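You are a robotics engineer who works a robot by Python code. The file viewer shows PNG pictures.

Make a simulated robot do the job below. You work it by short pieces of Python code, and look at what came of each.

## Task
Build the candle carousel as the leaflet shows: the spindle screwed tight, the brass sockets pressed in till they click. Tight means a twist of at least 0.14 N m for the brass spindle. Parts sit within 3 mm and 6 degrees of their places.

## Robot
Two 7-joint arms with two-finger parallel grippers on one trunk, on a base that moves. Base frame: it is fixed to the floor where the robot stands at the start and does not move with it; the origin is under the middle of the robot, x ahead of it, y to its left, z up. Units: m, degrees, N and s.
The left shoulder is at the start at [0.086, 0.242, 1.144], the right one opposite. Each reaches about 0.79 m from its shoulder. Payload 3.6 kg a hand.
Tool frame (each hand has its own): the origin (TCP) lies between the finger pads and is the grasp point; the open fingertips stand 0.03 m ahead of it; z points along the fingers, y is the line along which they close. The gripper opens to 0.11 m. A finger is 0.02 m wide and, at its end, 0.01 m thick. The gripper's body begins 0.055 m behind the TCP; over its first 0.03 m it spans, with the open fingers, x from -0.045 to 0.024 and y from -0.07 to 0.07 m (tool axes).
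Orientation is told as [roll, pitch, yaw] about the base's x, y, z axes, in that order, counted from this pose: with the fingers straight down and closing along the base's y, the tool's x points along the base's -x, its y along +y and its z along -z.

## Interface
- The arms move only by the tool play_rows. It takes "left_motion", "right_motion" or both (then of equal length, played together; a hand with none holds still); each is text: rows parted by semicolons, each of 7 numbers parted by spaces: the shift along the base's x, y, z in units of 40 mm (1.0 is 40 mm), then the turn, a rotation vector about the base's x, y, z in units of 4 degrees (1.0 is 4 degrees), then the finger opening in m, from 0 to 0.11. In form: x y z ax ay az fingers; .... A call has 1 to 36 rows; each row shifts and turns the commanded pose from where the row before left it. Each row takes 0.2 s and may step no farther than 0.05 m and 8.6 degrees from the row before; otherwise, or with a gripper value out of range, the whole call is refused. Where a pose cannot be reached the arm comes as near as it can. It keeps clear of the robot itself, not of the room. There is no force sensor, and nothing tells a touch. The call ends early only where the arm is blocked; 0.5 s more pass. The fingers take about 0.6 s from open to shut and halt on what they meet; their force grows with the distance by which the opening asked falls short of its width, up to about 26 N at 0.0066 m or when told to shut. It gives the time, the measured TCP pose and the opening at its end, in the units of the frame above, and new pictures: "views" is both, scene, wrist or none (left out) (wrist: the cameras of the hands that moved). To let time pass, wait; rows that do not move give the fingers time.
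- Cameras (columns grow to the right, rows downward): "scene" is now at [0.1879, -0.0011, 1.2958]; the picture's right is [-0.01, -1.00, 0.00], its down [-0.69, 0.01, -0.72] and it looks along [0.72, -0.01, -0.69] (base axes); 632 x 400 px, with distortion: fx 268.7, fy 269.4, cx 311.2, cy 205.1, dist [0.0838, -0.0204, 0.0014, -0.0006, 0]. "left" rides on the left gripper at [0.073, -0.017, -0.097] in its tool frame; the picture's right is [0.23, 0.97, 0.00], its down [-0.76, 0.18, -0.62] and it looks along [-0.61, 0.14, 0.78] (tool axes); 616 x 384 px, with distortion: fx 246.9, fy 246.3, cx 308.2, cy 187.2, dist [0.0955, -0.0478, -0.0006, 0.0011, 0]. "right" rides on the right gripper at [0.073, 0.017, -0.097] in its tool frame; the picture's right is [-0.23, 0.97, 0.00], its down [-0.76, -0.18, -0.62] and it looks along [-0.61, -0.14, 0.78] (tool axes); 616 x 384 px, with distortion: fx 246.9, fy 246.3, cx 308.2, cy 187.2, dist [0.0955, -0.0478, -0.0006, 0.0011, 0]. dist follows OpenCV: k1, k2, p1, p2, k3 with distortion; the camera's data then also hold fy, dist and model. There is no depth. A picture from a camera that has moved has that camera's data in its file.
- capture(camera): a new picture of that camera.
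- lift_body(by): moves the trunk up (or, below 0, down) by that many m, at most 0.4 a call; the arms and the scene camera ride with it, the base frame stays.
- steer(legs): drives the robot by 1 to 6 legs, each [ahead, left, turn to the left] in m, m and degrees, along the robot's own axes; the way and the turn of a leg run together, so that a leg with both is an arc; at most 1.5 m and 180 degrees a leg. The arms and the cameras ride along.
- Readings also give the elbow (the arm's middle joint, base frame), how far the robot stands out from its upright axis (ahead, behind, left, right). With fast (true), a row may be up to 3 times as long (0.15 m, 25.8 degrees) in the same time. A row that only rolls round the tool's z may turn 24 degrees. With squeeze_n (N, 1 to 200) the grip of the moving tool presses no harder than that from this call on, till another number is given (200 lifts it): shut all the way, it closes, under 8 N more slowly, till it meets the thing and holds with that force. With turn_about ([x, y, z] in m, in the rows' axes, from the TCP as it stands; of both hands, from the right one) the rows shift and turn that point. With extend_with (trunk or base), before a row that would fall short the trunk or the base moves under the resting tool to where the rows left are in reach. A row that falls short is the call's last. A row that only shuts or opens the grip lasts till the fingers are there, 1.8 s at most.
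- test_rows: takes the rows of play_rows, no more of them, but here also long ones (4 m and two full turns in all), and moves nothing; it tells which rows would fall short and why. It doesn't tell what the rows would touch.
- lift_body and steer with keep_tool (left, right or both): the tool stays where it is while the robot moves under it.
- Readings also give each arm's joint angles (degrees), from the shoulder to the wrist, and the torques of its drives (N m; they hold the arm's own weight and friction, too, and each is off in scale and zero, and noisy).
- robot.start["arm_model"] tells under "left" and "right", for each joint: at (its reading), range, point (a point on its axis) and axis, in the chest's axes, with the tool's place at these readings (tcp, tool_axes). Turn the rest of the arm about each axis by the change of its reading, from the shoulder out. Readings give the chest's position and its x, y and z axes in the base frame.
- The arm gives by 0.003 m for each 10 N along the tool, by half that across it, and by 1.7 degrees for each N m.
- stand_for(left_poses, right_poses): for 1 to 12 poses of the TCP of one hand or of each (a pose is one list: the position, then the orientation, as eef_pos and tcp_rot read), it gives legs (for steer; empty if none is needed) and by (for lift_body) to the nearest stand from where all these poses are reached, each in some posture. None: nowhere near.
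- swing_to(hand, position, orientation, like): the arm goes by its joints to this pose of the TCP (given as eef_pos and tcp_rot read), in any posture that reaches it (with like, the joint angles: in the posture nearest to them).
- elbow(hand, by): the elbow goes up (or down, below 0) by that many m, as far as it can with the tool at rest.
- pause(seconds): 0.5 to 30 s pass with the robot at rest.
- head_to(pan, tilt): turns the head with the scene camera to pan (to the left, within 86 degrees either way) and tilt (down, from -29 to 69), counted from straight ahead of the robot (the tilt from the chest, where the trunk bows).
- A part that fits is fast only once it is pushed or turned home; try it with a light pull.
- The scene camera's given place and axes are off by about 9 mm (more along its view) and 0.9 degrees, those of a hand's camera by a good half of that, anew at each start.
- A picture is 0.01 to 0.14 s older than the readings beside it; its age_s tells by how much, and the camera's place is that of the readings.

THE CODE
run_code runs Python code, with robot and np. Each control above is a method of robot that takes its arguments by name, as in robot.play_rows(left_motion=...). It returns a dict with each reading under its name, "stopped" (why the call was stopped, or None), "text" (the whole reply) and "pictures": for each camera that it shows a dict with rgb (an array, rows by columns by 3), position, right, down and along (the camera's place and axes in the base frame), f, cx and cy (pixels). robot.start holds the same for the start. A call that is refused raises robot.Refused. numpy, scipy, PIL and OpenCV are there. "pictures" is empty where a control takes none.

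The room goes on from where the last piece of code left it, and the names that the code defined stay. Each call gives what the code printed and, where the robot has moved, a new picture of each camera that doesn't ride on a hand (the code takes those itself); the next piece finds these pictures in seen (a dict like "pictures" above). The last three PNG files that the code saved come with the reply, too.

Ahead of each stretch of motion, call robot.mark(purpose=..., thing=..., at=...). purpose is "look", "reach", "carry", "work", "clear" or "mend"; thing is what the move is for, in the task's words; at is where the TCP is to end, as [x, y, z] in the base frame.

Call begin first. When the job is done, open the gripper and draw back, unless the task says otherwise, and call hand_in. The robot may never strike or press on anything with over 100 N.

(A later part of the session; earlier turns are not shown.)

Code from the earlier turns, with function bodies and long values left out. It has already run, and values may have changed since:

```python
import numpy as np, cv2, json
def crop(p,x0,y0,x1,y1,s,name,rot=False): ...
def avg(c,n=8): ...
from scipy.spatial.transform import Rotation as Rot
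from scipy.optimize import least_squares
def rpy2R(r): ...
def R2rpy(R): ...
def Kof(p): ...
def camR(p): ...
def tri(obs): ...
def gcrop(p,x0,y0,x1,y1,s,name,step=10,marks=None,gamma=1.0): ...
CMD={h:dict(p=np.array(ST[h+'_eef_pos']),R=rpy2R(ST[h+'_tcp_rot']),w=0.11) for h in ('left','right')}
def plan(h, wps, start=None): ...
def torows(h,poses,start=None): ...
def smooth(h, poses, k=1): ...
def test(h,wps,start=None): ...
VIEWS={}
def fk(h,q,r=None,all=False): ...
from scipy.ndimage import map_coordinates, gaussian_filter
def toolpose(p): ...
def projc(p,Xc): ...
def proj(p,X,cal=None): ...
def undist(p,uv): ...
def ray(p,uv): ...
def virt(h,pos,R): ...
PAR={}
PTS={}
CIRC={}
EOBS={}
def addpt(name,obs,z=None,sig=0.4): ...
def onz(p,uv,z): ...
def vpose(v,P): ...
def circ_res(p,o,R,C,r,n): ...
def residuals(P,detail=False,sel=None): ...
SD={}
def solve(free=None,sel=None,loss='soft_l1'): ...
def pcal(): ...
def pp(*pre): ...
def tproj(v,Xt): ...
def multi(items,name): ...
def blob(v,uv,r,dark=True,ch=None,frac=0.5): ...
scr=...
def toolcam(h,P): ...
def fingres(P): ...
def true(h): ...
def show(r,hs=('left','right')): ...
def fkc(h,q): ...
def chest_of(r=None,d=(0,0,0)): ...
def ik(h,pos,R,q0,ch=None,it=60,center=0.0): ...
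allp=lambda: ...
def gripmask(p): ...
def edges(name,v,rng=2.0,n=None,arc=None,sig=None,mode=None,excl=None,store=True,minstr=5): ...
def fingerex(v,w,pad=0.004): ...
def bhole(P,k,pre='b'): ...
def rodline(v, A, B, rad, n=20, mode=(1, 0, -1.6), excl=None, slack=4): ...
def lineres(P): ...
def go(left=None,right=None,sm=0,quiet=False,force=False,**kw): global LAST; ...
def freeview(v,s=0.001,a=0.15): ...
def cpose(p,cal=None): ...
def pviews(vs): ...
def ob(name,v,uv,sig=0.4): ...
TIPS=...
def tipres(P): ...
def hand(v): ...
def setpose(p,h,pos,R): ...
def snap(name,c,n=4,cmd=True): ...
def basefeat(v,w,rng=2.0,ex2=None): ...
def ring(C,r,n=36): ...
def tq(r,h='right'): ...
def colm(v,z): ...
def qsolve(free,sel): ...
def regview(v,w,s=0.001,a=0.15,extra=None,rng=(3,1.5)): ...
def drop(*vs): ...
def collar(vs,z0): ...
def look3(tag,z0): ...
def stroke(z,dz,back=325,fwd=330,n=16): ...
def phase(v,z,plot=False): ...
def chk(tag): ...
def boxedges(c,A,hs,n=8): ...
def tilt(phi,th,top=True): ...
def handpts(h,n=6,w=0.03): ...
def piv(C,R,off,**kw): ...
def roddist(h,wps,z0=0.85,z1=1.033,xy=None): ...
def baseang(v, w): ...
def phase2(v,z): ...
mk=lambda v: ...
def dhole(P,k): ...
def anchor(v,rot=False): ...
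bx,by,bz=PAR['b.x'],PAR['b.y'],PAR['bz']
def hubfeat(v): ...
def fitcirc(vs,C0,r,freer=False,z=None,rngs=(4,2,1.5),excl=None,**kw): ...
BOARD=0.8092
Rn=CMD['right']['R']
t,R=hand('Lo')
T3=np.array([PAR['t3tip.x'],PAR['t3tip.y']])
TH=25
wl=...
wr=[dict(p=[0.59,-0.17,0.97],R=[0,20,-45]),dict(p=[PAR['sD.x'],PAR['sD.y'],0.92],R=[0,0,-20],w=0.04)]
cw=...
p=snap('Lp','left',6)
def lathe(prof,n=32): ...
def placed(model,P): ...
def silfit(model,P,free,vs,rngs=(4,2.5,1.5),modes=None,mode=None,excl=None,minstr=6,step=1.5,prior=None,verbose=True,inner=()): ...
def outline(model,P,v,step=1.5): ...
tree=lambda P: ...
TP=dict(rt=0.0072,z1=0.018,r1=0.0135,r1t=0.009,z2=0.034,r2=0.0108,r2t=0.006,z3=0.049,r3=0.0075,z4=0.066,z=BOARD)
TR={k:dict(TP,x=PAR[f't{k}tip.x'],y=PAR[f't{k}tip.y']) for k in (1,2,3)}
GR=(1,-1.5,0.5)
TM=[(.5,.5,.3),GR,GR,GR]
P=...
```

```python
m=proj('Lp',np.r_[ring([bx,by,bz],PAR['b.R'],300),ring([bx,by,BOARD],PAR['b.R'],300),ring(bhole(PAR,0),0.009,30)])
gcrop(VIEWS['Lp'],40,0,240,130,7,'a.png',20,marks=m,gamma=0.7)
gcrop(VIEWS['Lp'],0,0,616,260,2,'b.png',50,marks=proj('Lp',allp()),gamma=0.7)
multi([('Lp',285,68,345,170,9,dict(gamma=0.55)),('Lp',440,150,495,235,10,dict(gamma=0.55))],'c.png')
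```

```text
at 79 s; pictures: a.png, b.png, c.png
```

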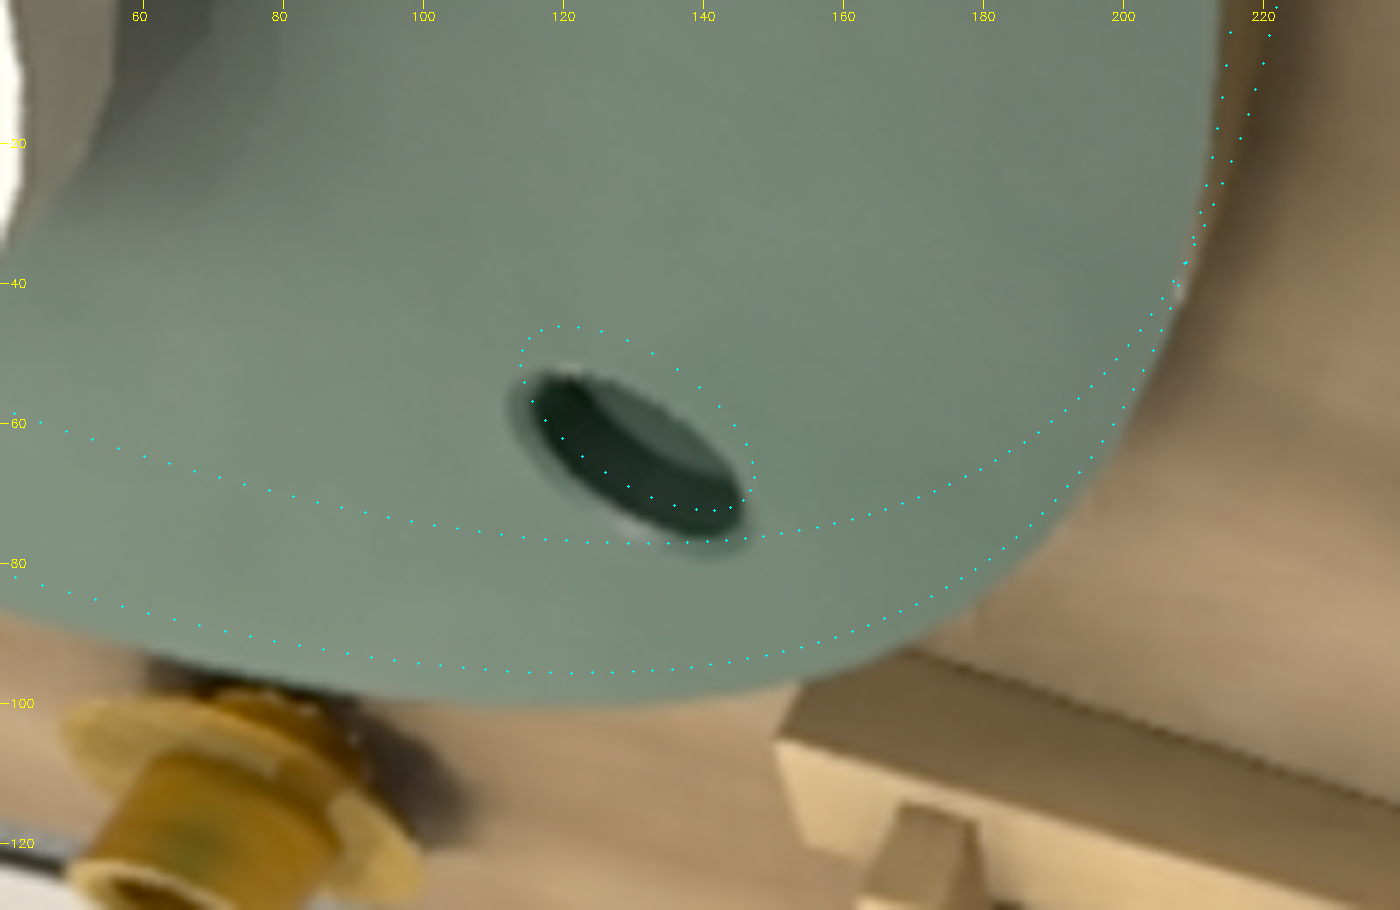

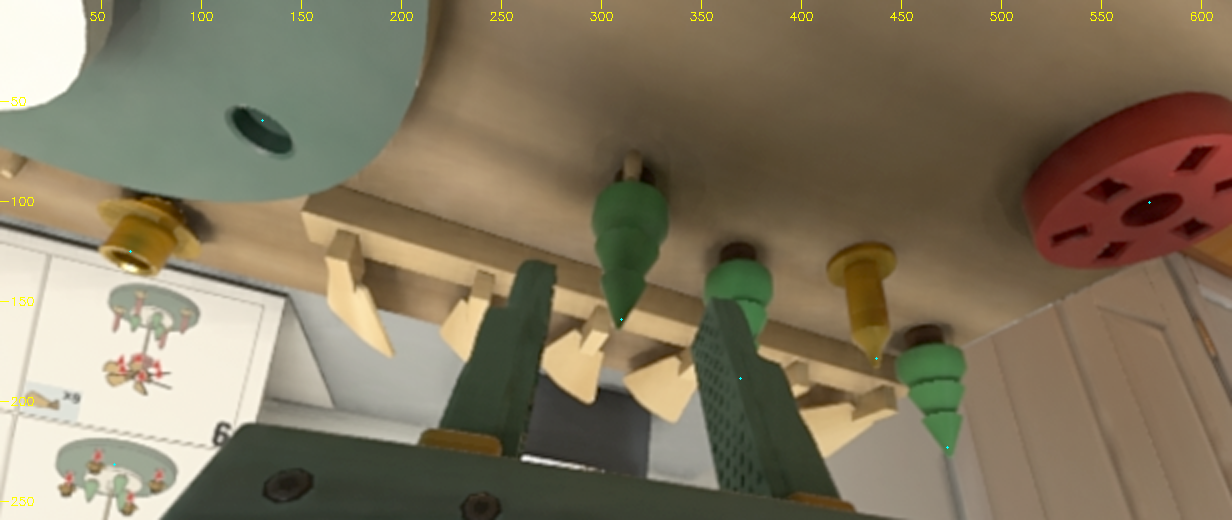

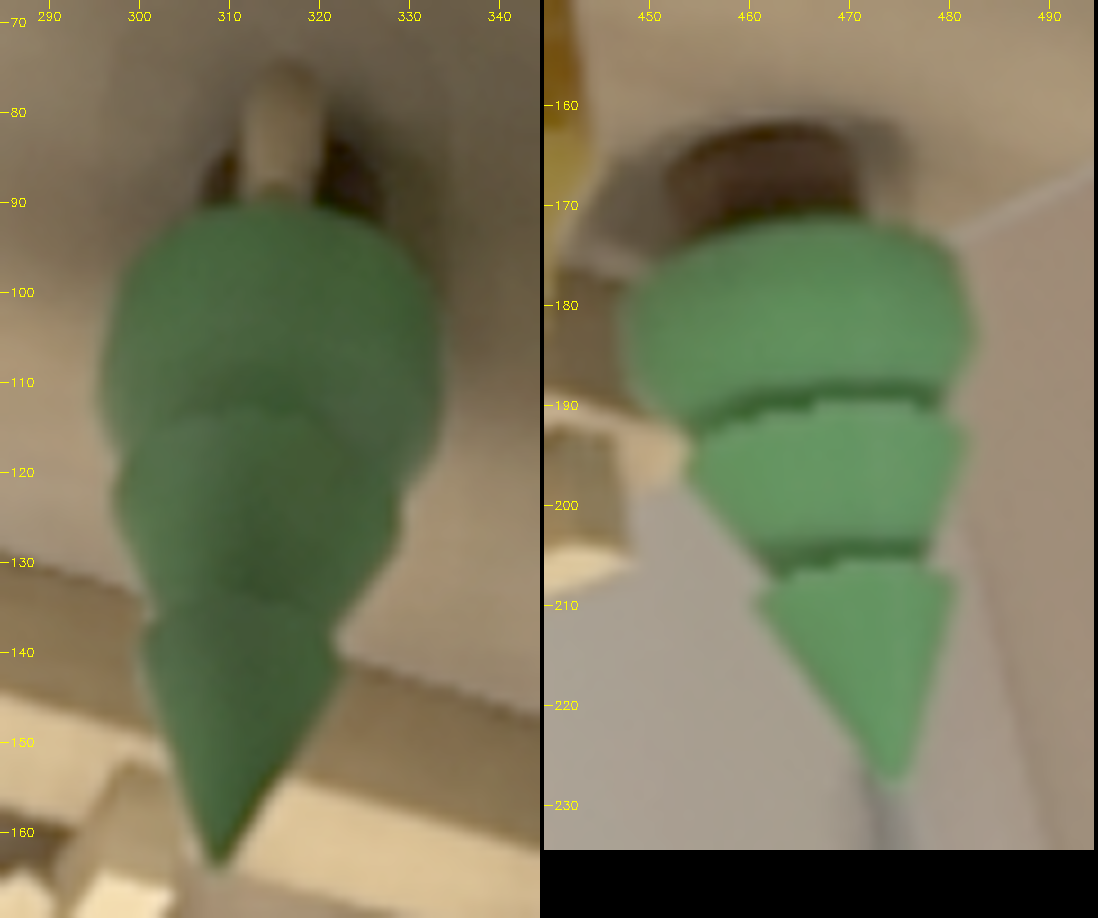

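```python
multi([('Lp',45,95,105,145,8,dict(gamma=0.7)),('Lp',540,80,610,125,8,dict(gamma=0.7)),('Lp',20,205,100,262,6,dict(gamma=0.9))],'a.png')
multi([('Lp',235,120,290,175,8,dict(gamma=0.6,marks=tproj('Lp',[[sx*0.0096,sy*(0.0222+0.0007),0.0293] for sx in(-1,1) for sy in(-1,1)]))),('Lp',335,135,390,190,8,dict(gamma=0.6,marks=tproj('Lp',[[sx*0.0096,sy*(0.0222+0.0007),0.0293] for sx in(-1,1) for sy in(-1,1)])))],'b.png')
print([blob('Lp',uv,r,ch=[0,1,0]) for uv,r in (((143.8,242.3),16),((239.8,254.3),14))],scr['left'])
```

```text
[array([143.8992, 242.4371]), array([239.97  , 254.3171])] [array([143.875 , 242.0205]), array([240.0272, 253.7854]), array([435.2104, 282.3396]), array([507.2041, 293.4175])]
at 79 s; pictures: a.png, b.png
```

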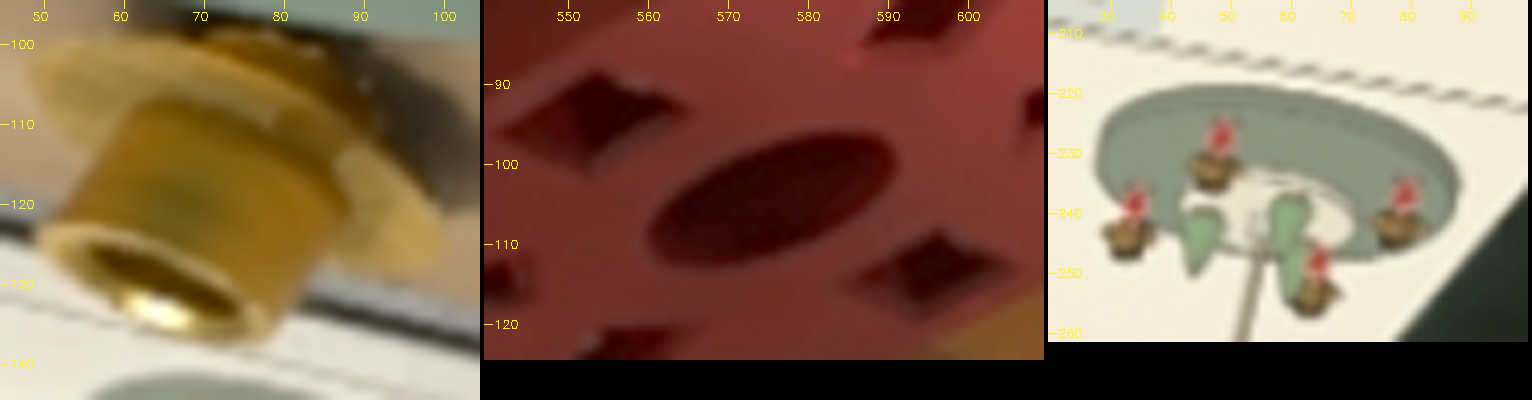

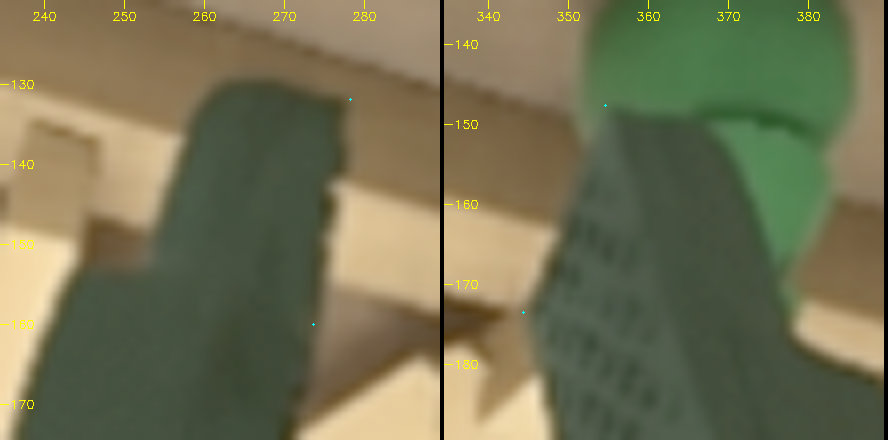

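```python
ob('hFL','Lp',(129.3,65.7),0.6); ob('sC','Lp',(64.0,129.8),0.6); ob('hubc','Lp',(575.7,104.4),0.6); ob('d5','Lp',(57.5,234),1.5)
ob('t3tip','Lp',(308.8,164.0),0.6); ob('t1tip','Lp',(474.3,228.3),0.6); ob('captip','Lp',(437.7,183.7),0.8)
TIPS+=[('left',0.0444,(1,-1),(277.7,132.3)),('left',0.0444,(1,1),(355.3,147.8)),('left',0.0444,(-1,1),(345.0,173.5))]
freeview('Lp',0.004,1.5)
qsolve(lambda k:k.startswith('Lp.v'),lambda n,v:v=='Lp'); pviews(['Lp'])
edges('base','Lp',rng=2,arc=(75,180),mode=(1,-0.9,0)); edges('hub','Lp',rng=2,arc=(95,180),mode=(-.5,1,0))
solve(); pviews(['Lp','L0','L2']); pcal(); pp('bz','b.','t','hub','cap','f.')
t,R=hand('Lp'); c=VIEWS['Lp']['cmd']; print((t-c[0])*1000,np.degrees(Rot.from_matrix(R@c[1].T).as_rotvec()))
print({k[0]:x for k,x in residuals(PAR,True,lambda n,vv:vv=='Lp').items()})
```

```text
Lp [-0.6  1.7 -2.7] [-0.3   0.28 -0.36]
cost 367.9 n 2114
Lp [-1.   1.6 -2.7] [-0.25  0.18 -0.42]
L0 [-0.1 -0.2  0.4] [-0.1  -0.01 -0.04]
L2 [-0.4 -0.5  0.7] [-0.02 -0.01  0.  ]
scene [2.4 9.3 6.1] [ 0.56 -0.01 -0.97] sd [0.8 1.1 1.1] [0.08 0.08 0.06]
left [-3.3  1.1 -4.7] [ 0.37 -0.04  0.29] sd [0.2 0.7 0.9] [0.09 0.09 0.07]
right [-3.2  2.7 -0.2] [-0.23  0.18  0.14] sd [0.2 0.7 0.9] [0.09 0.07 0.06]
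bz=0.8296(1.1), hubc.x=0.4665(0.7), hubc.y=0.3128(0.7), hubc.z=0.8295(1.3), t1tip.x=0.5605(1.2), t1tip.y=0.3452(1.5), tz=0.8767(1.4), t2tip.x=0.5617(1.2), t2tip.y=0.2333(1.0), t3tip.x=0.5516(1.2), t3tip.y=0.1777(0.8), captip.x=0.5403(1.3), captip.y=0.2804(1.5), captip.z=0.8623(1.7), hub8.x=0.8567(8.9), hub8.y=-0.3059(3.0), hub8.z=0.9233(3.8), f.x=0.0096(0.1), f.z=0.0292(1.1), f.y=0.0558(0.1), f.x0=0.0000(0.2), b.x=0.5263(0.5), b.y=-0.0119(0.4), b.R=0.1155(0.2), b.hR=0.0921(0.2), b.hr=0.0088(0.0), b.a=0.1194(1.3), hub.R=0.0277(0.1), hub.r=0.0060(1000.0)
[-0.8372  0.6142 -3.2556] [-0.2502  0.1753 -0.4157]
{'hFL': array([ 0.22, -0.13]), 'sC': array([0.53, 0.36]), 'hubc': array([-0.32,  0.2 ]), 'd5': array([0.07, 0.9 ]), 't3tip': array([-0.12,  0.2 ]), 't1tip': array([-0.01, -0.36]), 'captip': array([ 0.14, -0.18]), 'base': (12, 0.02, 0.19), 'hub': (26, -0.01, 0.19)}
at 79 s; pictures: none, as the robot has not moved
```

```python
anchor('Lp'); bx,by,bz=PAR['b.x'],PAR['b.y'],PAR['bz']
tree=lambda P:lathe([[(P['rt'],0),(P['rt'],P['z1'])],[(P['r1'],P['z1']),(P['r1'],P['z1b']),(P['r1t'],P['z2'])],[(P['r2'],P['z2']),(P['r2t'],P['z3'])],[(P['r3'],P['z3']),(0.0004,P['z4'])]])
TP=dict(rt=0.0075,z1=0.019,z1b=0.027,r1=0.0133,r1t=0.009,z2=0.036,r2=0.0108,r2t=0.006,z3=0.051,r3=0.0075,z4=0.068,z=BOARD)
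P=dict(TP,x=0.5518,y=0.1775)
P,M=silfit(tree,P,['x','y','z1','z1b','r1','z2','r2','r2t','z3','r3','z4'],['S1','S2','L0','R0','Rm','Lp'],modes=['n',GR,GR,GR],rngs=(2.5,2,1.5,1.5)); TR[3]=P
for k in(1,2):
    TR[k],_=silfit(tree,dict(P,x=PAR[f't{k}tip.x'],y=PAR[f't{k}tip.y']),['x','y'],['S1','S2','L0','L2','Lp'],modes=['n',GR,GR,GR])
Q,_=silfit(tree,TR[2],['z','rt'],['Lp'],modes=[(.5,.5,.3),'n','n','n'],rngs=(4,2))
Q,_=silfit(tree,TR[1],['z','rt'],['Lp'],modes=[(.5,.5,.3),'n','n','n'],rngs=(4,2))
gcrop(VIEWS['Lp'],280,65,500,240,7,'a.png',20,marks=np.concatenate([outline(tree,TR[k],'Lp') for k in TR]),gamma=0.6)
```

```text
anchor left [-0.84  0.61 -3.26] [-0.25  0.18 -0.42]
{'x': 0.5524, 'y': 0.1778, 'z1': 0.0163, 'z1b': 0.0243, 'r1': 0.0136, 'z2': 0.0346, 'r2': 0.0111, 'r2t': 0.0049, 'z3': 0.0485, 'r3': 0.0077, 'z4': 0.067} {'S1': (28, 0.1, 0.47), 'S2': (27, 0.28, 0.52), 'L0': (28, 0.44, 1.01), 'R0': (41, 0.14, 0.21), 'Rm': (40, 0.38, 0.86), 'Lp': (106, -0.09, 0.25)}
{'x': 0.5612, 'y': 0.347} {'S1': (32, 0.21, 0.47), 'S2': (30, 0.23, 0.39), 'L0': (28, 0.35, 0.58), 'L2': (26, 0.23, 0.55), 'Lp': (87, -0.08, 0.34)}
{'x': 0.5628, 'y': 0.2338} {'S1': (27, 0.16, 0.42), 'S2': (26, 0.17, 0.33), 'L0': (27, 0.27, 0.46), 'L2': (30, 0.27, 0.75), 'Lp': (30, 0.11, 0.74)}
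{'z': 0.8112, 'rt': 0.0081} {'Lp': (23, -0.02, 0.31)}
{'z': 0.8108, 'rt': 0.008} {'Lp': (21, 0.05, 0.12)}
at 79 s; pictures: a.png
```

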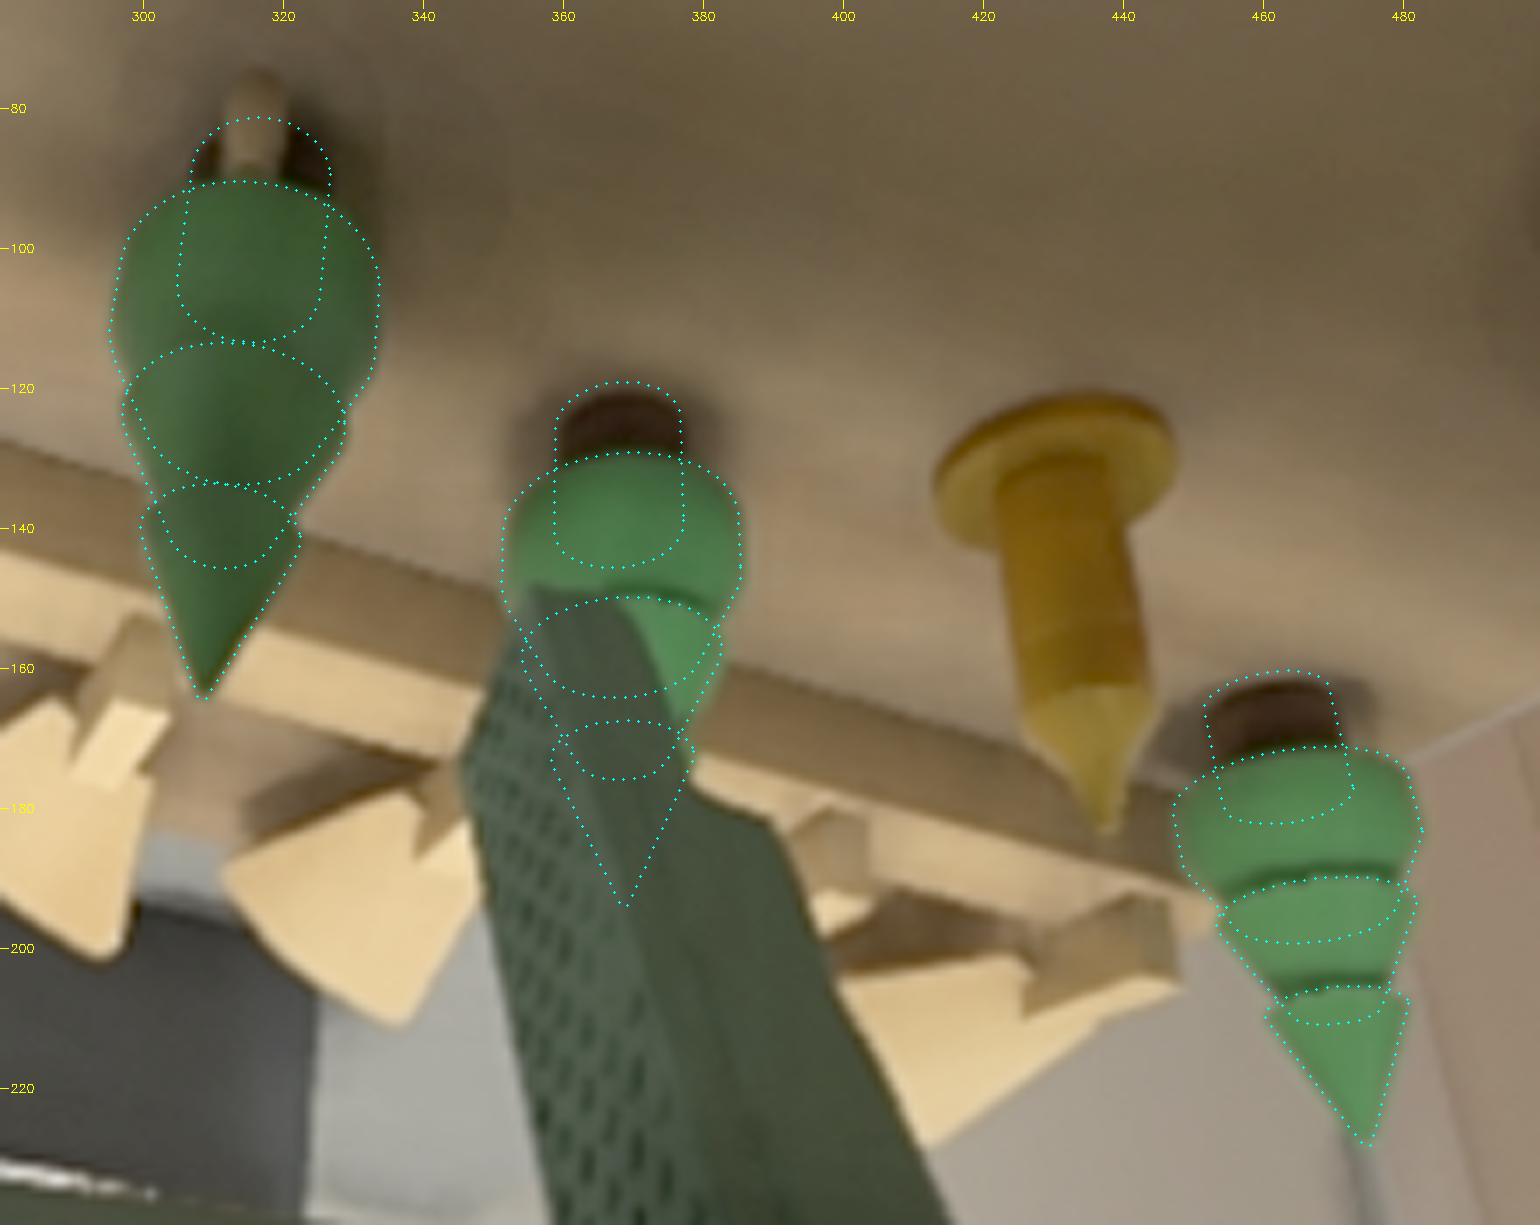

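```python
for k in TR: TR[k]['rt']=0.0078
PAR.update({'D.x':bx,'D.y':by,'D.z':0.859,'D.a':np.radians(6.9)})
def Dhole(P,k):
    a=P['D.a']+np.radians(120*k); return np.array([P['D.x']+P['d.hR']*np.cos(a),P['D.y']+P['d.hR']*np.sin(a),P['D.z']])
CIRC['D']=lambda P:([P['D.x'],P['D.y'],P['D.z']],P['d.R'])
for k in range(3): CIRC[f'D{k}']=lambda P,k=k:(Dhole(P,k),P['d.hr']); PTS[f'D{k}']=lambda P,k=k:Dhole(P,k)
regview('Sp',0,extra=hubfeat); drop('Sp')
for g in (2,1.5):
    edges('D','Sp',rng=g,mode=(-.3,-.3,-.5))
    for k in range(3): edges(f'D{k}','Sp',rng=g,mode=(.33,.33,.33))
    qsolve(lambda k:k.startswith('D.'),lambda n,v:n.startswith('D'))
pp('D.'); print(np.degrees(PAR['D.a'])); drop('Sp')
T3=np.array([TR[3]['x'],TR[3]['y']]); RT=tilt(195,TH,False)
r=go(left=[piv([*T3,0.868],RT,0.022,n=1),piv([*T3,0.8325],RT,0.022,w=0.038,n=3)])
snap('Lq','left',4)
Q,M=silfit(tree,TR[3],['x','y'],['Lq'],modes=['n',GR,GR,GR])
gcrop(VIEWS['Lq'],240,90,400,240,6,'a.png',20,marks=outline(tree,TR[3],'Lq'),gamma=0.6)
```

```text
D.x=0.5269(0.6), D.y=-0.0121(0.2), D.z=0.8573(0.9), D.a=0.1134(3.7)
6.497260380022717
t 80.9 stopped None chest [0.1201, 0.0291, 1.1469]
  left [0.5453 0.1755 0.8561] [  0.12 -24.9   14.75] w 0.0383 err mm [1.87 0.1  3.65] deg [ 0.08  0.12 -0.2 ] | reading-cam [-1.1  1.1 -1.9] 
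     q [91.1, 27.8, -100.9, 110.2, 81.0, -97.0, 126.6] tau [14.7, 0.26, 7.29, 1.6, -0.35, -0.2, 0.0] ["left joints allow a turn about the tool's z of: [300.0, -50.0]"]
{'x': 0.5512, 'y': 0.1762} {'Lq': (75, 0.29, 0.5)}
at 81 s; pictures: scene, a.png
```

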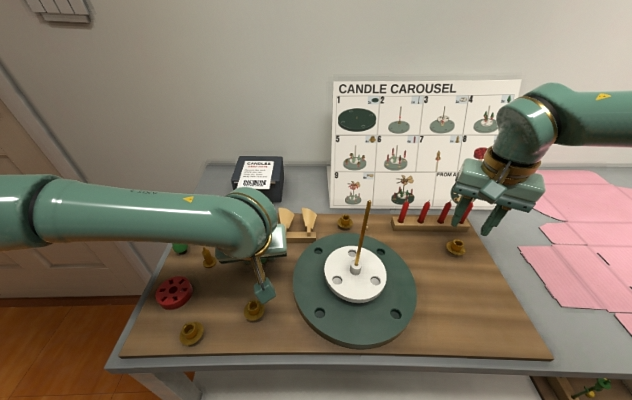

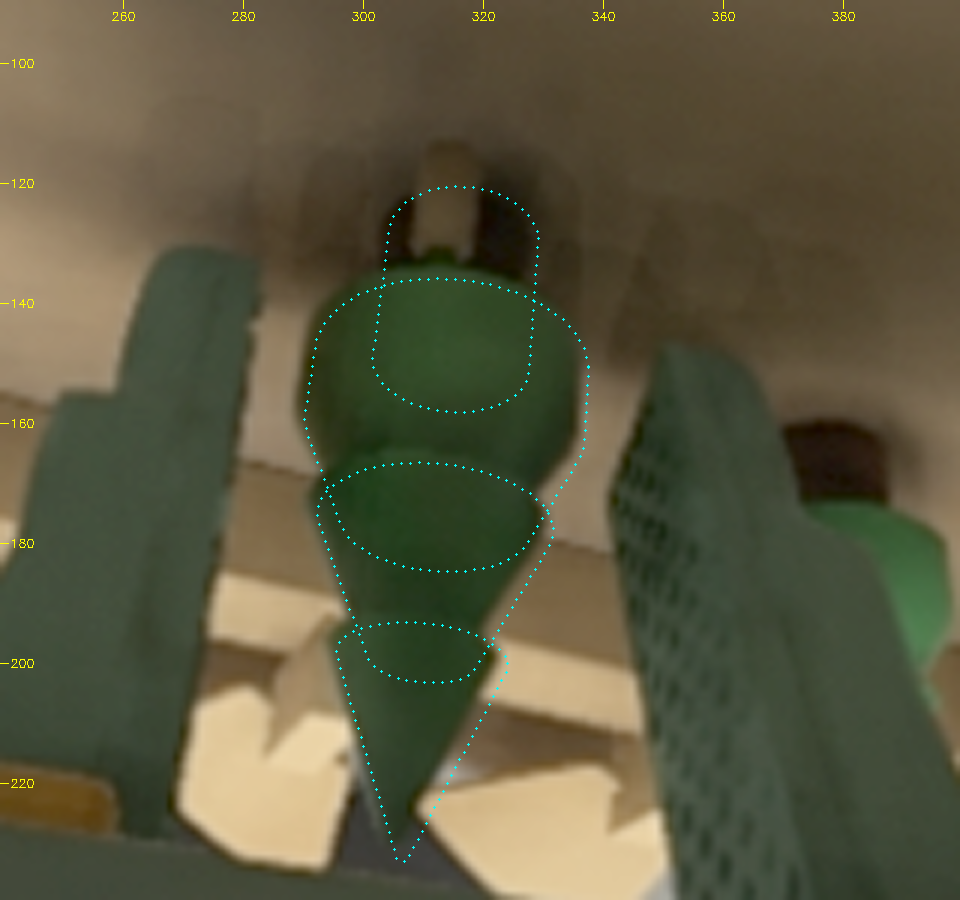

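```python
r=go(left=[dict(dp=[0.0002,-0.001,-0.001],w=0.033,n=1),dict(w=0.0,n=1),dict(n=1)],quiet=True); print(r['left_width'])
snap('Lr','left',3)
PAR['D.z']=0.8585; PAR['D.x'],PAR['D.y']=bx,by
H=Dhole(PAR,2); RT2=tilt(207,TH,False)
robot.mark(purpose='carry',thing='tree',at=list(piv([H[0],H[1],0.874],RT2,0.022)['p']))
wp=[dict(dp=[0,0,0.025],n=2),piv([0.535,0.15,0.895],RT,0.022),piv([0.455,0.03,0.91],tilt(200,TH,False),0.022),piv([0.475,-0.04,0.905],RT2,0.022),piv([H[0],H[1],0.893],RT2,0.022,n=3)]
print(roddist('left',wp,z0=0.85))
r=go(left=wp,sm=1)
snap('Ls','left',6); snap('Ss','scene',6)
m=lambda v:proj(v,np.r_[ring(Dhole(PAR,0),0.0094,30),ring(Dhole(PAR,1),0.0094,30),ring(Dhole(PAR,2),0.0094,30),ring([bx,by,PAR['D.z']],PAR['d.R'],120),ring([bx,by,bz],PAR['b.R'],200),[[bx,by,z] for z in np.arange(0.88,1.03,0.005)]])
gcrop(VIEWS['Ls'],170,20,480,250,4,'a.png',20,marks=m('Ls'),gamma=0.8)
```

```text
0.0267
[117, 117, 107, 96, 77, 58, 45, 47, 60, 48, 43, 46, 37, 28, 23]
t 85.2 stopped None chest [0.1203, 0.0289, 1.1468]
  left [ 0.5037 -0.0523  0.9161] [ -0.11 -24.99  27.1 ] w 0.0267 err mm [ 1.32 -0.45  3.16] deg [-0.09 -0.04  0.05] | reading-cam [-0.6  0.8  0.3] 
     q [102.8, -15.7, -102.2, 84.2, 107.3, -110.0, 157.5] tau [13.5, 0.71, 6.93, 0.21, -0.42, -0.22, 0.06] ["left joints allow a turn about the tool's z of: [340.0, -20.0]"]
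at 85 s; pictures: scene, a.png
```

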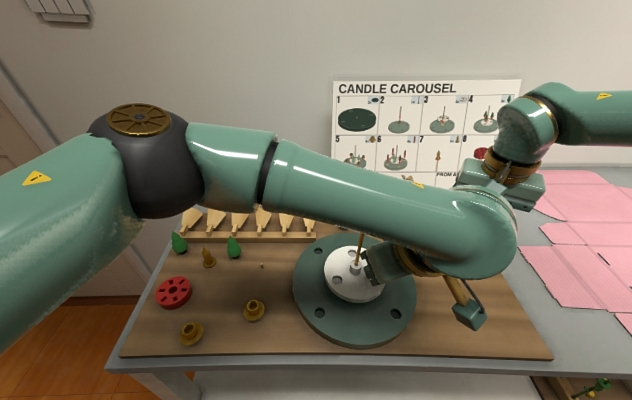

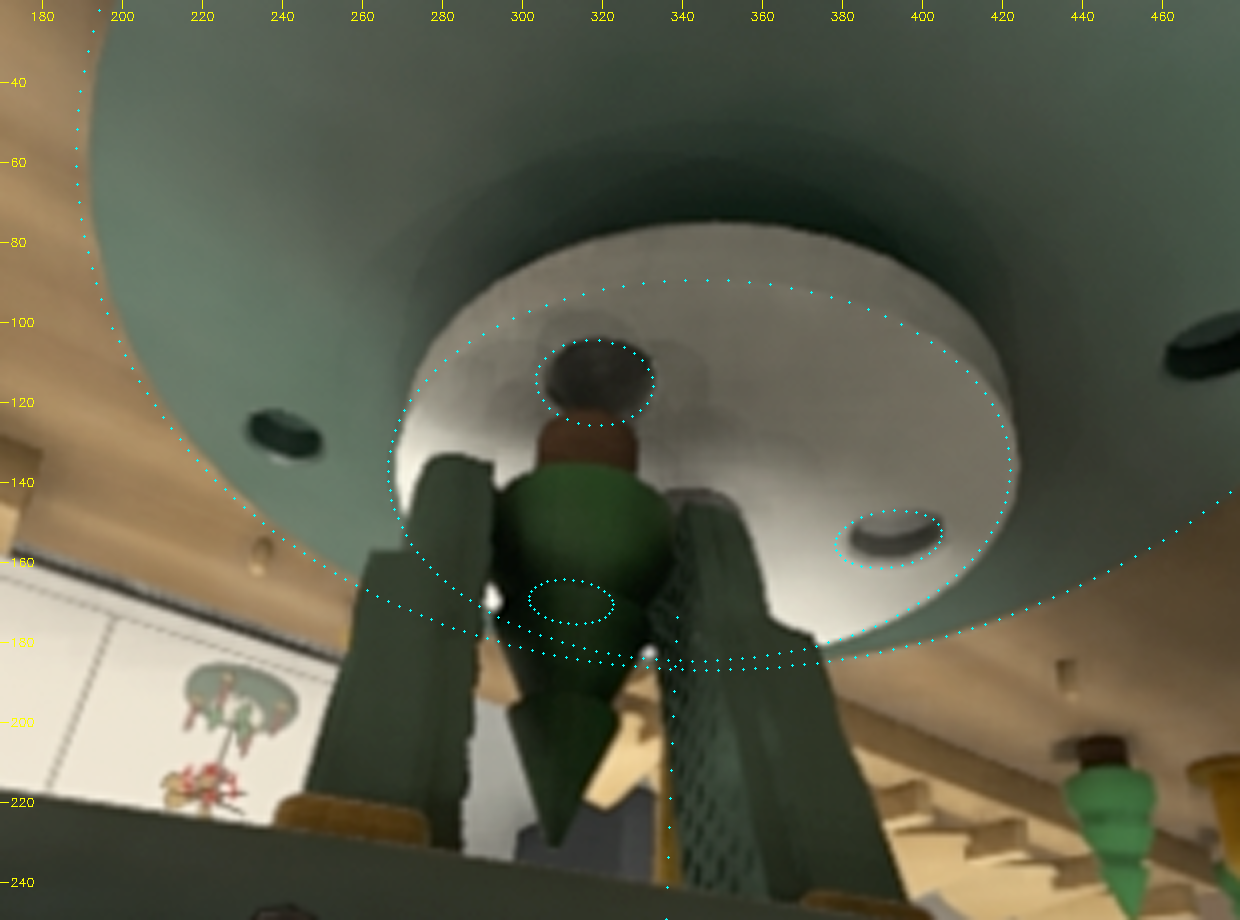

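```python
def hullex(v,pcs,pad=2):
    p=VIEWS[v]; o,R=vpose(v,PAR); hs=[]
    for V in pcs:
        Xc=(V-o)@R
        if Xc[:,2].min()>0.01: hs.append(cv2.convexHull(projc(p,Xc).astype(np.float32)))
    return lambda q:any(cv2.pointPolygonTest(h,(float(q[0]),float(q[1])),True)>-pad for h in hs)
def cyl(x,y,z0,z1,r): return [V+np.array([x,y,0]) for V in lathe([[(r,z0),(r,z1)]],24)]
OCC={}   # things standing on the base: name -> list of convex pieces
for k in range(4):
    CIRC[f'B{k}']=lambda P,k=k:(bhole(P,k),0.0095)
FILLED=set()
def regH(v,held=(),s=0.003,a=0.7,rngs=(5,2.5,1.5),freebase=False,extra=None,verbose=True):
    p=VIEWS[v]; freeview(v,s,a); M=[]
    for g in rngs:
        for k in [k for k in EOBS if k[1]==v]: EOBS.pop(k)
        fe=fingerex(v,p.get('w',0.11),pad=0.003) or (lambda q:False)
        oc=[V for x in OCC.values() for V in x]+list(held)+cyl(PAR['b.x'],PAR['b.y'],0.86,0.88,0.0098)+sum([cyl(PAR['b.x'],PAR['b.y'],z,z+0.03,0.003) for z in np.arange(0.88,1.02,0.03)],[])
        e1=hullex(v,oc); e2=hullex(v,cyl(PAR['D.x'],PAR['D.y'],0.847,0.859,PAR['d.R']),3); M=[]
        exB=lambda q:fe(q) or e1(q) or e2(q); exD=lambda q:fe(q) or e1(q)
        o,_=vpose(v,PAR); d=np.hypot(o[0]-PAR['b.x'],o[1]-PAR['b.y'])
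        lim=lambda r:np.degrees(np.arccos(min(1,r/d)))+6 if d>r*0.98 else 0
        M.append(edges('base',v,rng=g,n=160,arc=(lim(PAR['b.R']),180),excl=exB,mode=(1,-0.9,0),minstr=4))
        M.append(edges('D',v,rng=g,n=120,arc=(lim(PAR['d.R']),180),excl=exD,mode=(-.4,-.3,-.3),minstr=10))
        for k in range(4):
            if f'B{k}' not in FILLED: M.append(edges(f'B{k}',v,rng=g,arc=(0,95),excl=exB,mode=(.33,.33,.33),minstr=5,sig=0.6))
        for k in range(3):
            if f'D{k}' not in FILLED: M.append(edges(f'D{k}',v,rng=g,arc=(0,95),excl=exD,mode=(.33,.33,.33),minstr=5,sig=0.6))
        if extra: extra(v,g)
        qsolve(lambda k:k.startswith(v+'.v') or (k=='D.a' and any((f'D{i}',v) in EOBS for i in range(3))),lambda n,vv:vv==v)
    if verbose:
        print(v,{k[0]:x for k,x in residuals(PAR,True,lambda n,vv:vv==v).items()},'D.a',round(np.degrees(PAR['D.a']),2)); pviews([v]); print('  sd',np.round([SD[f'{v}.v{i}']*1000 for i in range(3)],2))
    drop(v); return np.concatenate(M)
def heldpose(model,P,v,C):
    return dict(P,x=C[0],y=C[1],z=C[2])
P=dict(TR[3],x=H[0],y=H[1],z=0.893-(0.8325-BOARD))
M=regH('Ls',held=placed(tree,P))
t,R=hand('Ls'); c=VIEWS['Ls']['cmd']; print('hand off',((t-c[0])*1000).round(2))
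def inhand(model,P,v0,v1):
    # move a held thing's pose from view v0's hand to view v1's
    t0,R0_=v0 if isinstance(v0,tuple) else hand(v0); t1,R1=v1 if isinstance(v1,tuple) else hand(v1); dR=R1@R0_.T
    X=t1+dR@(np.array([P['x'],P['y'],P['z']])-t0); Q=dict(P,x=X[0],y=X[1],z=X[2])
    Ro=dR@Rot.from_rotvec([P.get('rx',0),P.get('ry',0),0]).as_matrix()@Rot.from_euler('z',P.get('a',0)).as_matrix()
    zz=Ro[:,2]; ax=np.cross([0,0,1.],zz); rv=ax/max(np.linalg.norm(ax),1e-9)*np.arccos(np.clip(zz[2],-1,1)); Q['rx'],Q['ry']=rv[:2]
    Q['a']=Rot.from_matrix(Rot.from_rotvec(rv).as_matrix().T@Ro).as_rotvec()[2]; return Q
P=inhand(tree,TR[3],(piv([*T3,0.8325],RT,0.022)['p'],RT),'Ls'); print('expected',{k:round(P[k],4) for k in('x','y','z','rx','ry')})
Q,M2=silfit(tree,P,['x','y'],['Ls'],mode=None,rngs=(2.5,1.5))
H=Dhole(PAR,2); print('hole',H)
gcrop(VIEWS['Ls'],180,40,480,250,4,'a.png',20,marks=np.r_[M,outline(tree,Q,'Ls'),proj('Ls',ring(H,0.0094))],gamma=0.6)
```

```text
Ls {'base': (76, -0.19, 0.28), 'D': (19, 0.18, 0.09), 'B1': (20, -0.21, 0.44), 'B3': (17, -0.37, 0.49), 'D1': (21, -0.43, 0.49), 'D2': (26, 0.09, 0.62)} D.a 7.16
Ls [ 1.2 -1.8  1.3] [-0.07  0.15  0.22]
  sd [0.36 0.31 0.25]
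hand off [ 0.79 -1.58  0.94]
expected {'x': np.float64(0.5114), 'y': np.float64(-0.0492), 'z': np.float64(0.8706), 'rx': np.float64(-0.0012), 'ry': np.float64(0.0027)}
{'x': 0.5109, 'y': -0.0491} {'Ls': (90, -0.09, 0.25)}
hole [ 0.5111 -0.0478  0.8585]
at 85 s; pictures: a.png
```

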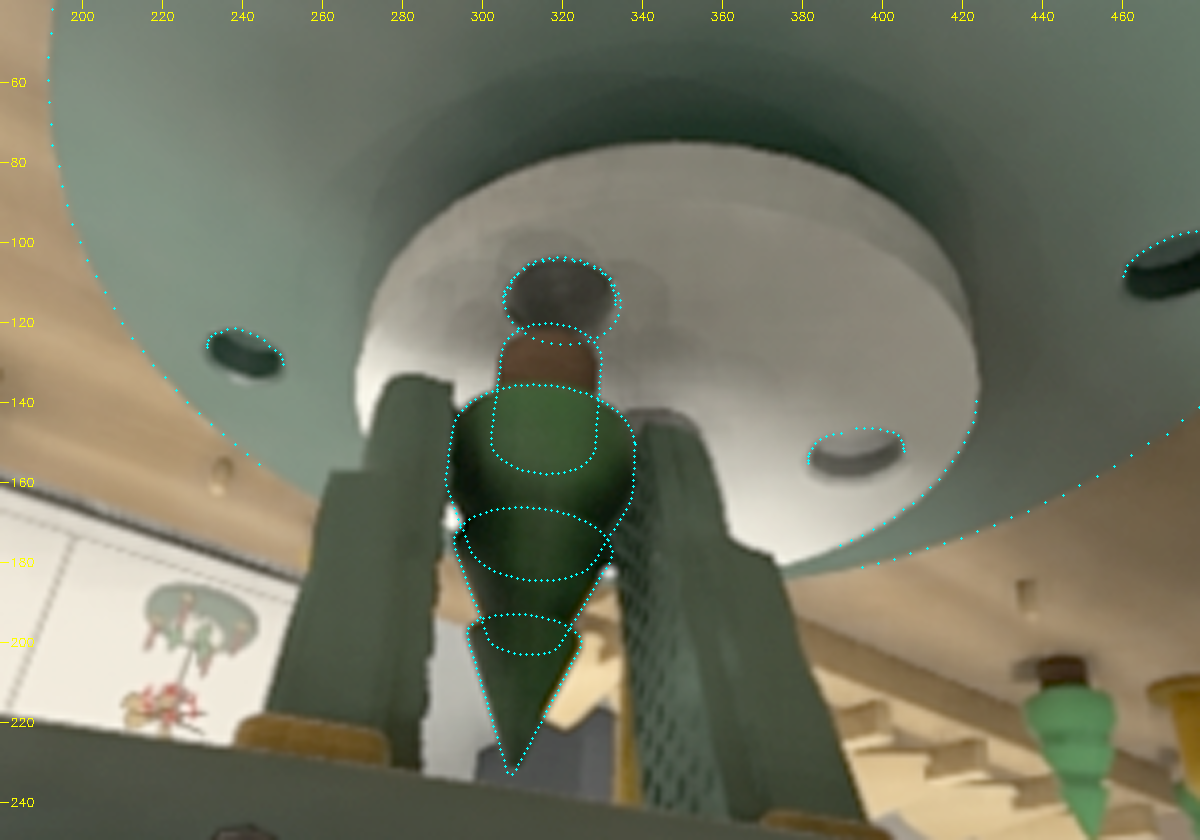

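```python
anchor('Ls'); HT=(Q,hand('Ls'))
d=H[:2]-[Q['x'],Q['y']]
r=go(left=[dict(dp=[d[0],d[1],-0.007],n=2),dict(dp=[0,0,-0.0155],n=4)])
snap('Lt','left',4); FILLED.add('D2')
P=inhand(tree,Q,HT[1],'Lt'); M=regH('Lt',held=placed(tree,P)); P=inhand(tree,Q,HT[1],'Lt'); print({k:round(P[k],4) for k in('x','y','z','rx','ry')})
Q2,_=silfit(tree,P,['z','rx','ry'],['Lt'],modes=['n',None,None,None],rngs=(2.5,1.5))
gcrop(VIEWS['Lt'],220,80,440,250,6,'a.png',20,marks=np.r_[M,proj('Lt',ring(Dhole(PAR,2),0.0094))],gamma=0.6)
```

```text
anchor left [ 0.79 -1.58  0.94] [-0.07  0.15  0.22]
t 86.7 stopped None chest [0.1195, 0.0291, 1.147]
  left [ 0.5037 -0.052   0.8973] [ -0.13 -25.49  27.14] w 0.0267 err mm [0.34 0.21 5.94] deg [ 0.12 -0.49  0.09] | reading-cam [-1.1  0.5 -2.1] 
     q [100.4, -16.1, -104.0, 83.3, 104.2, -108.4, 157.1] tau [10.88, -0.89, 5.21, 0.79, 0.26, 0.33, 0.08] ["left joints allow a turn about the tool's z of: [330.0, -20.0]"]
Lt {'base': (73, -0.26, 0.34), 'D': (15, 0.6, 0.41), 'B1': (23, -0.21, 0.56), 'B2': (9, -0.55, 0.61), 'B3': (15, 0.5, 0.69)} D.a 3.14
Lt [-2.5 -1.   0.1] [ 0.44 -0.68 -0.39]
  sd [0.32 0.26 0.34]
{'x': np.float64(0.5104), 'y': np.float64(-0.0487), 'z': np.float64(0.85), 'rx': np.float64(0.0076), 'ry': np.float64(-0.0119)}
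{'z': 0.8506, 'rx': np.float64(1.3), 'ry': np.float64(-2.0)} {'Lt': (57, -0.01, 0.14)}
at 87 s; pictures: scene, a.png
```

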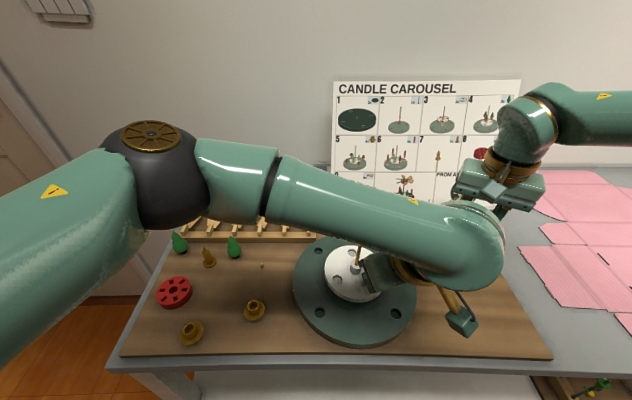

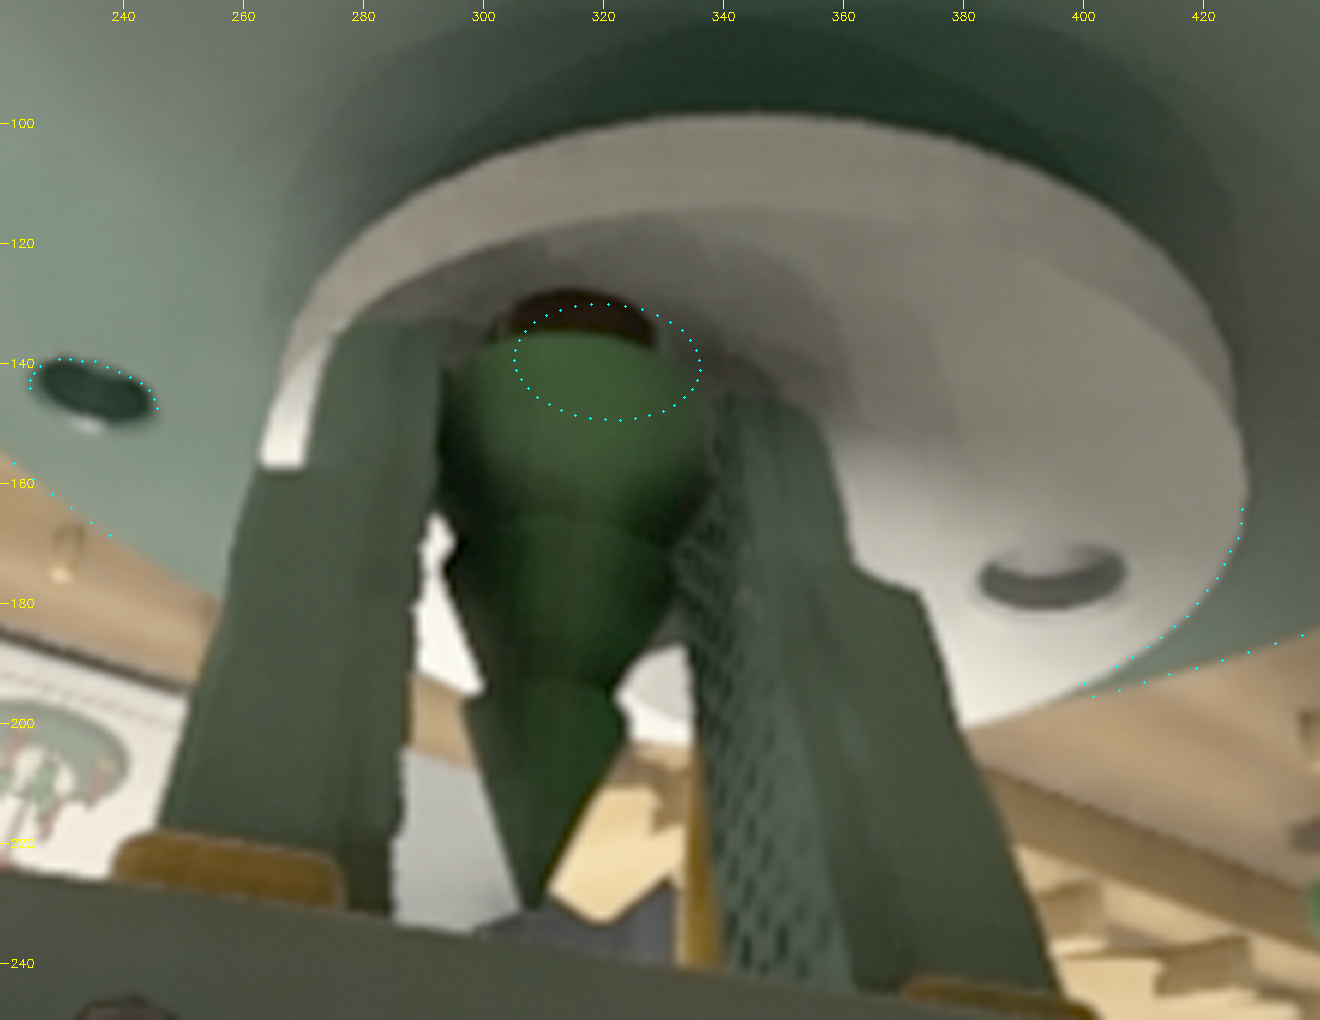

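```python
PAR['D.a']=np.radians(7.16)
H=Dhole(PAR,2); OCC['t3']=placed(tree,dict(TR[3],x=H[0],y=H[1],z=0.851))
print('rack near edge',onz('S2',(240,242.3),0.81),onz('S2',(315,242),0.81),onz('S2',(195,242.3),0.81))
robot.mark(purpose='clear',thing='tree',at=list(piv([H[0]-0.03,H[1]-0.012,0.935],RT2,0.022)['p']))
r=go(left=[dict(dp=[0,0,0.0015],w=0.038,n=1),piv([H[0]-0.012,H[1]-0.006,0.905],RT2,0.022,n=2),piv([H[0]-0.035,H[1]-0.008,0.935],RT2,0.022,n=2)],quiet=True)
T2=np.array([TR[2]['x'],TR[2]['y']]); RT=tilt(187,TH,False)
wp=[piv([0.455,0.04,0.945],tilt(200,TH,False),0.022),piv([0.52,0.20,0.92],tilt(190,TH,False),0.022,w=0.042),piv([T2[0]-0.008,T2[1]-0.001,0.872],RT,0.022,n=3)]
print(roddist('left',wp))
robot.mark(purpose='reach',thing='tree',at=list(piv([*T2,0.8325],RT,0.022)['p']))
r=go(left=wp,sm=1)
snap('Lu','left',5); snap('Su','scene',5)
gcrop(VIEWS['Lu'],100,0,560,250,3,'a.png',20,marks=np.r_[proj('Lu',allp()),outline(tree,TR[2],'Lu'),outline(tree,TR[1],'Lu')],gamma=0.7)
multi([('Su',315,225,400,310,8,dict(marks=outline(tree,dict(TR[3],x=H[0],y=H[1],z=0.851),'Su')))],'b.png')
```

```text
rack near edge [0.5994 0.2357 0.81  ] [0.6207 0.07   0.81  ] [0.588  0.3327 0.81  ]
[45, 42, 57, 56, 64, 81, 103, 127, 152, 161, 171, 181]
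t 91.0 stopped None chest [0.12, 0.0282, 1.1472]
  left [0.5464 0.2333 0.8939] [ -0.12 -24.91   7.17] w 0.042 err mm [0.92 1.64 2.  ] deg [-0.12  0.08  0.12] | reading-cam [-0.8 -1.1  0.4] 
     q [89.8, 40.8, -91.8, 116.3, 83.3, -96.3, 108.7] tau [13.49, 1.06, 7.16, 1.88, -0.38, -0.06, 0.02] ["left joints allow a turn about the tool's z of: [280.0, -60.0]"]
at 91 s; pictures: scene, a.png, b.png
```

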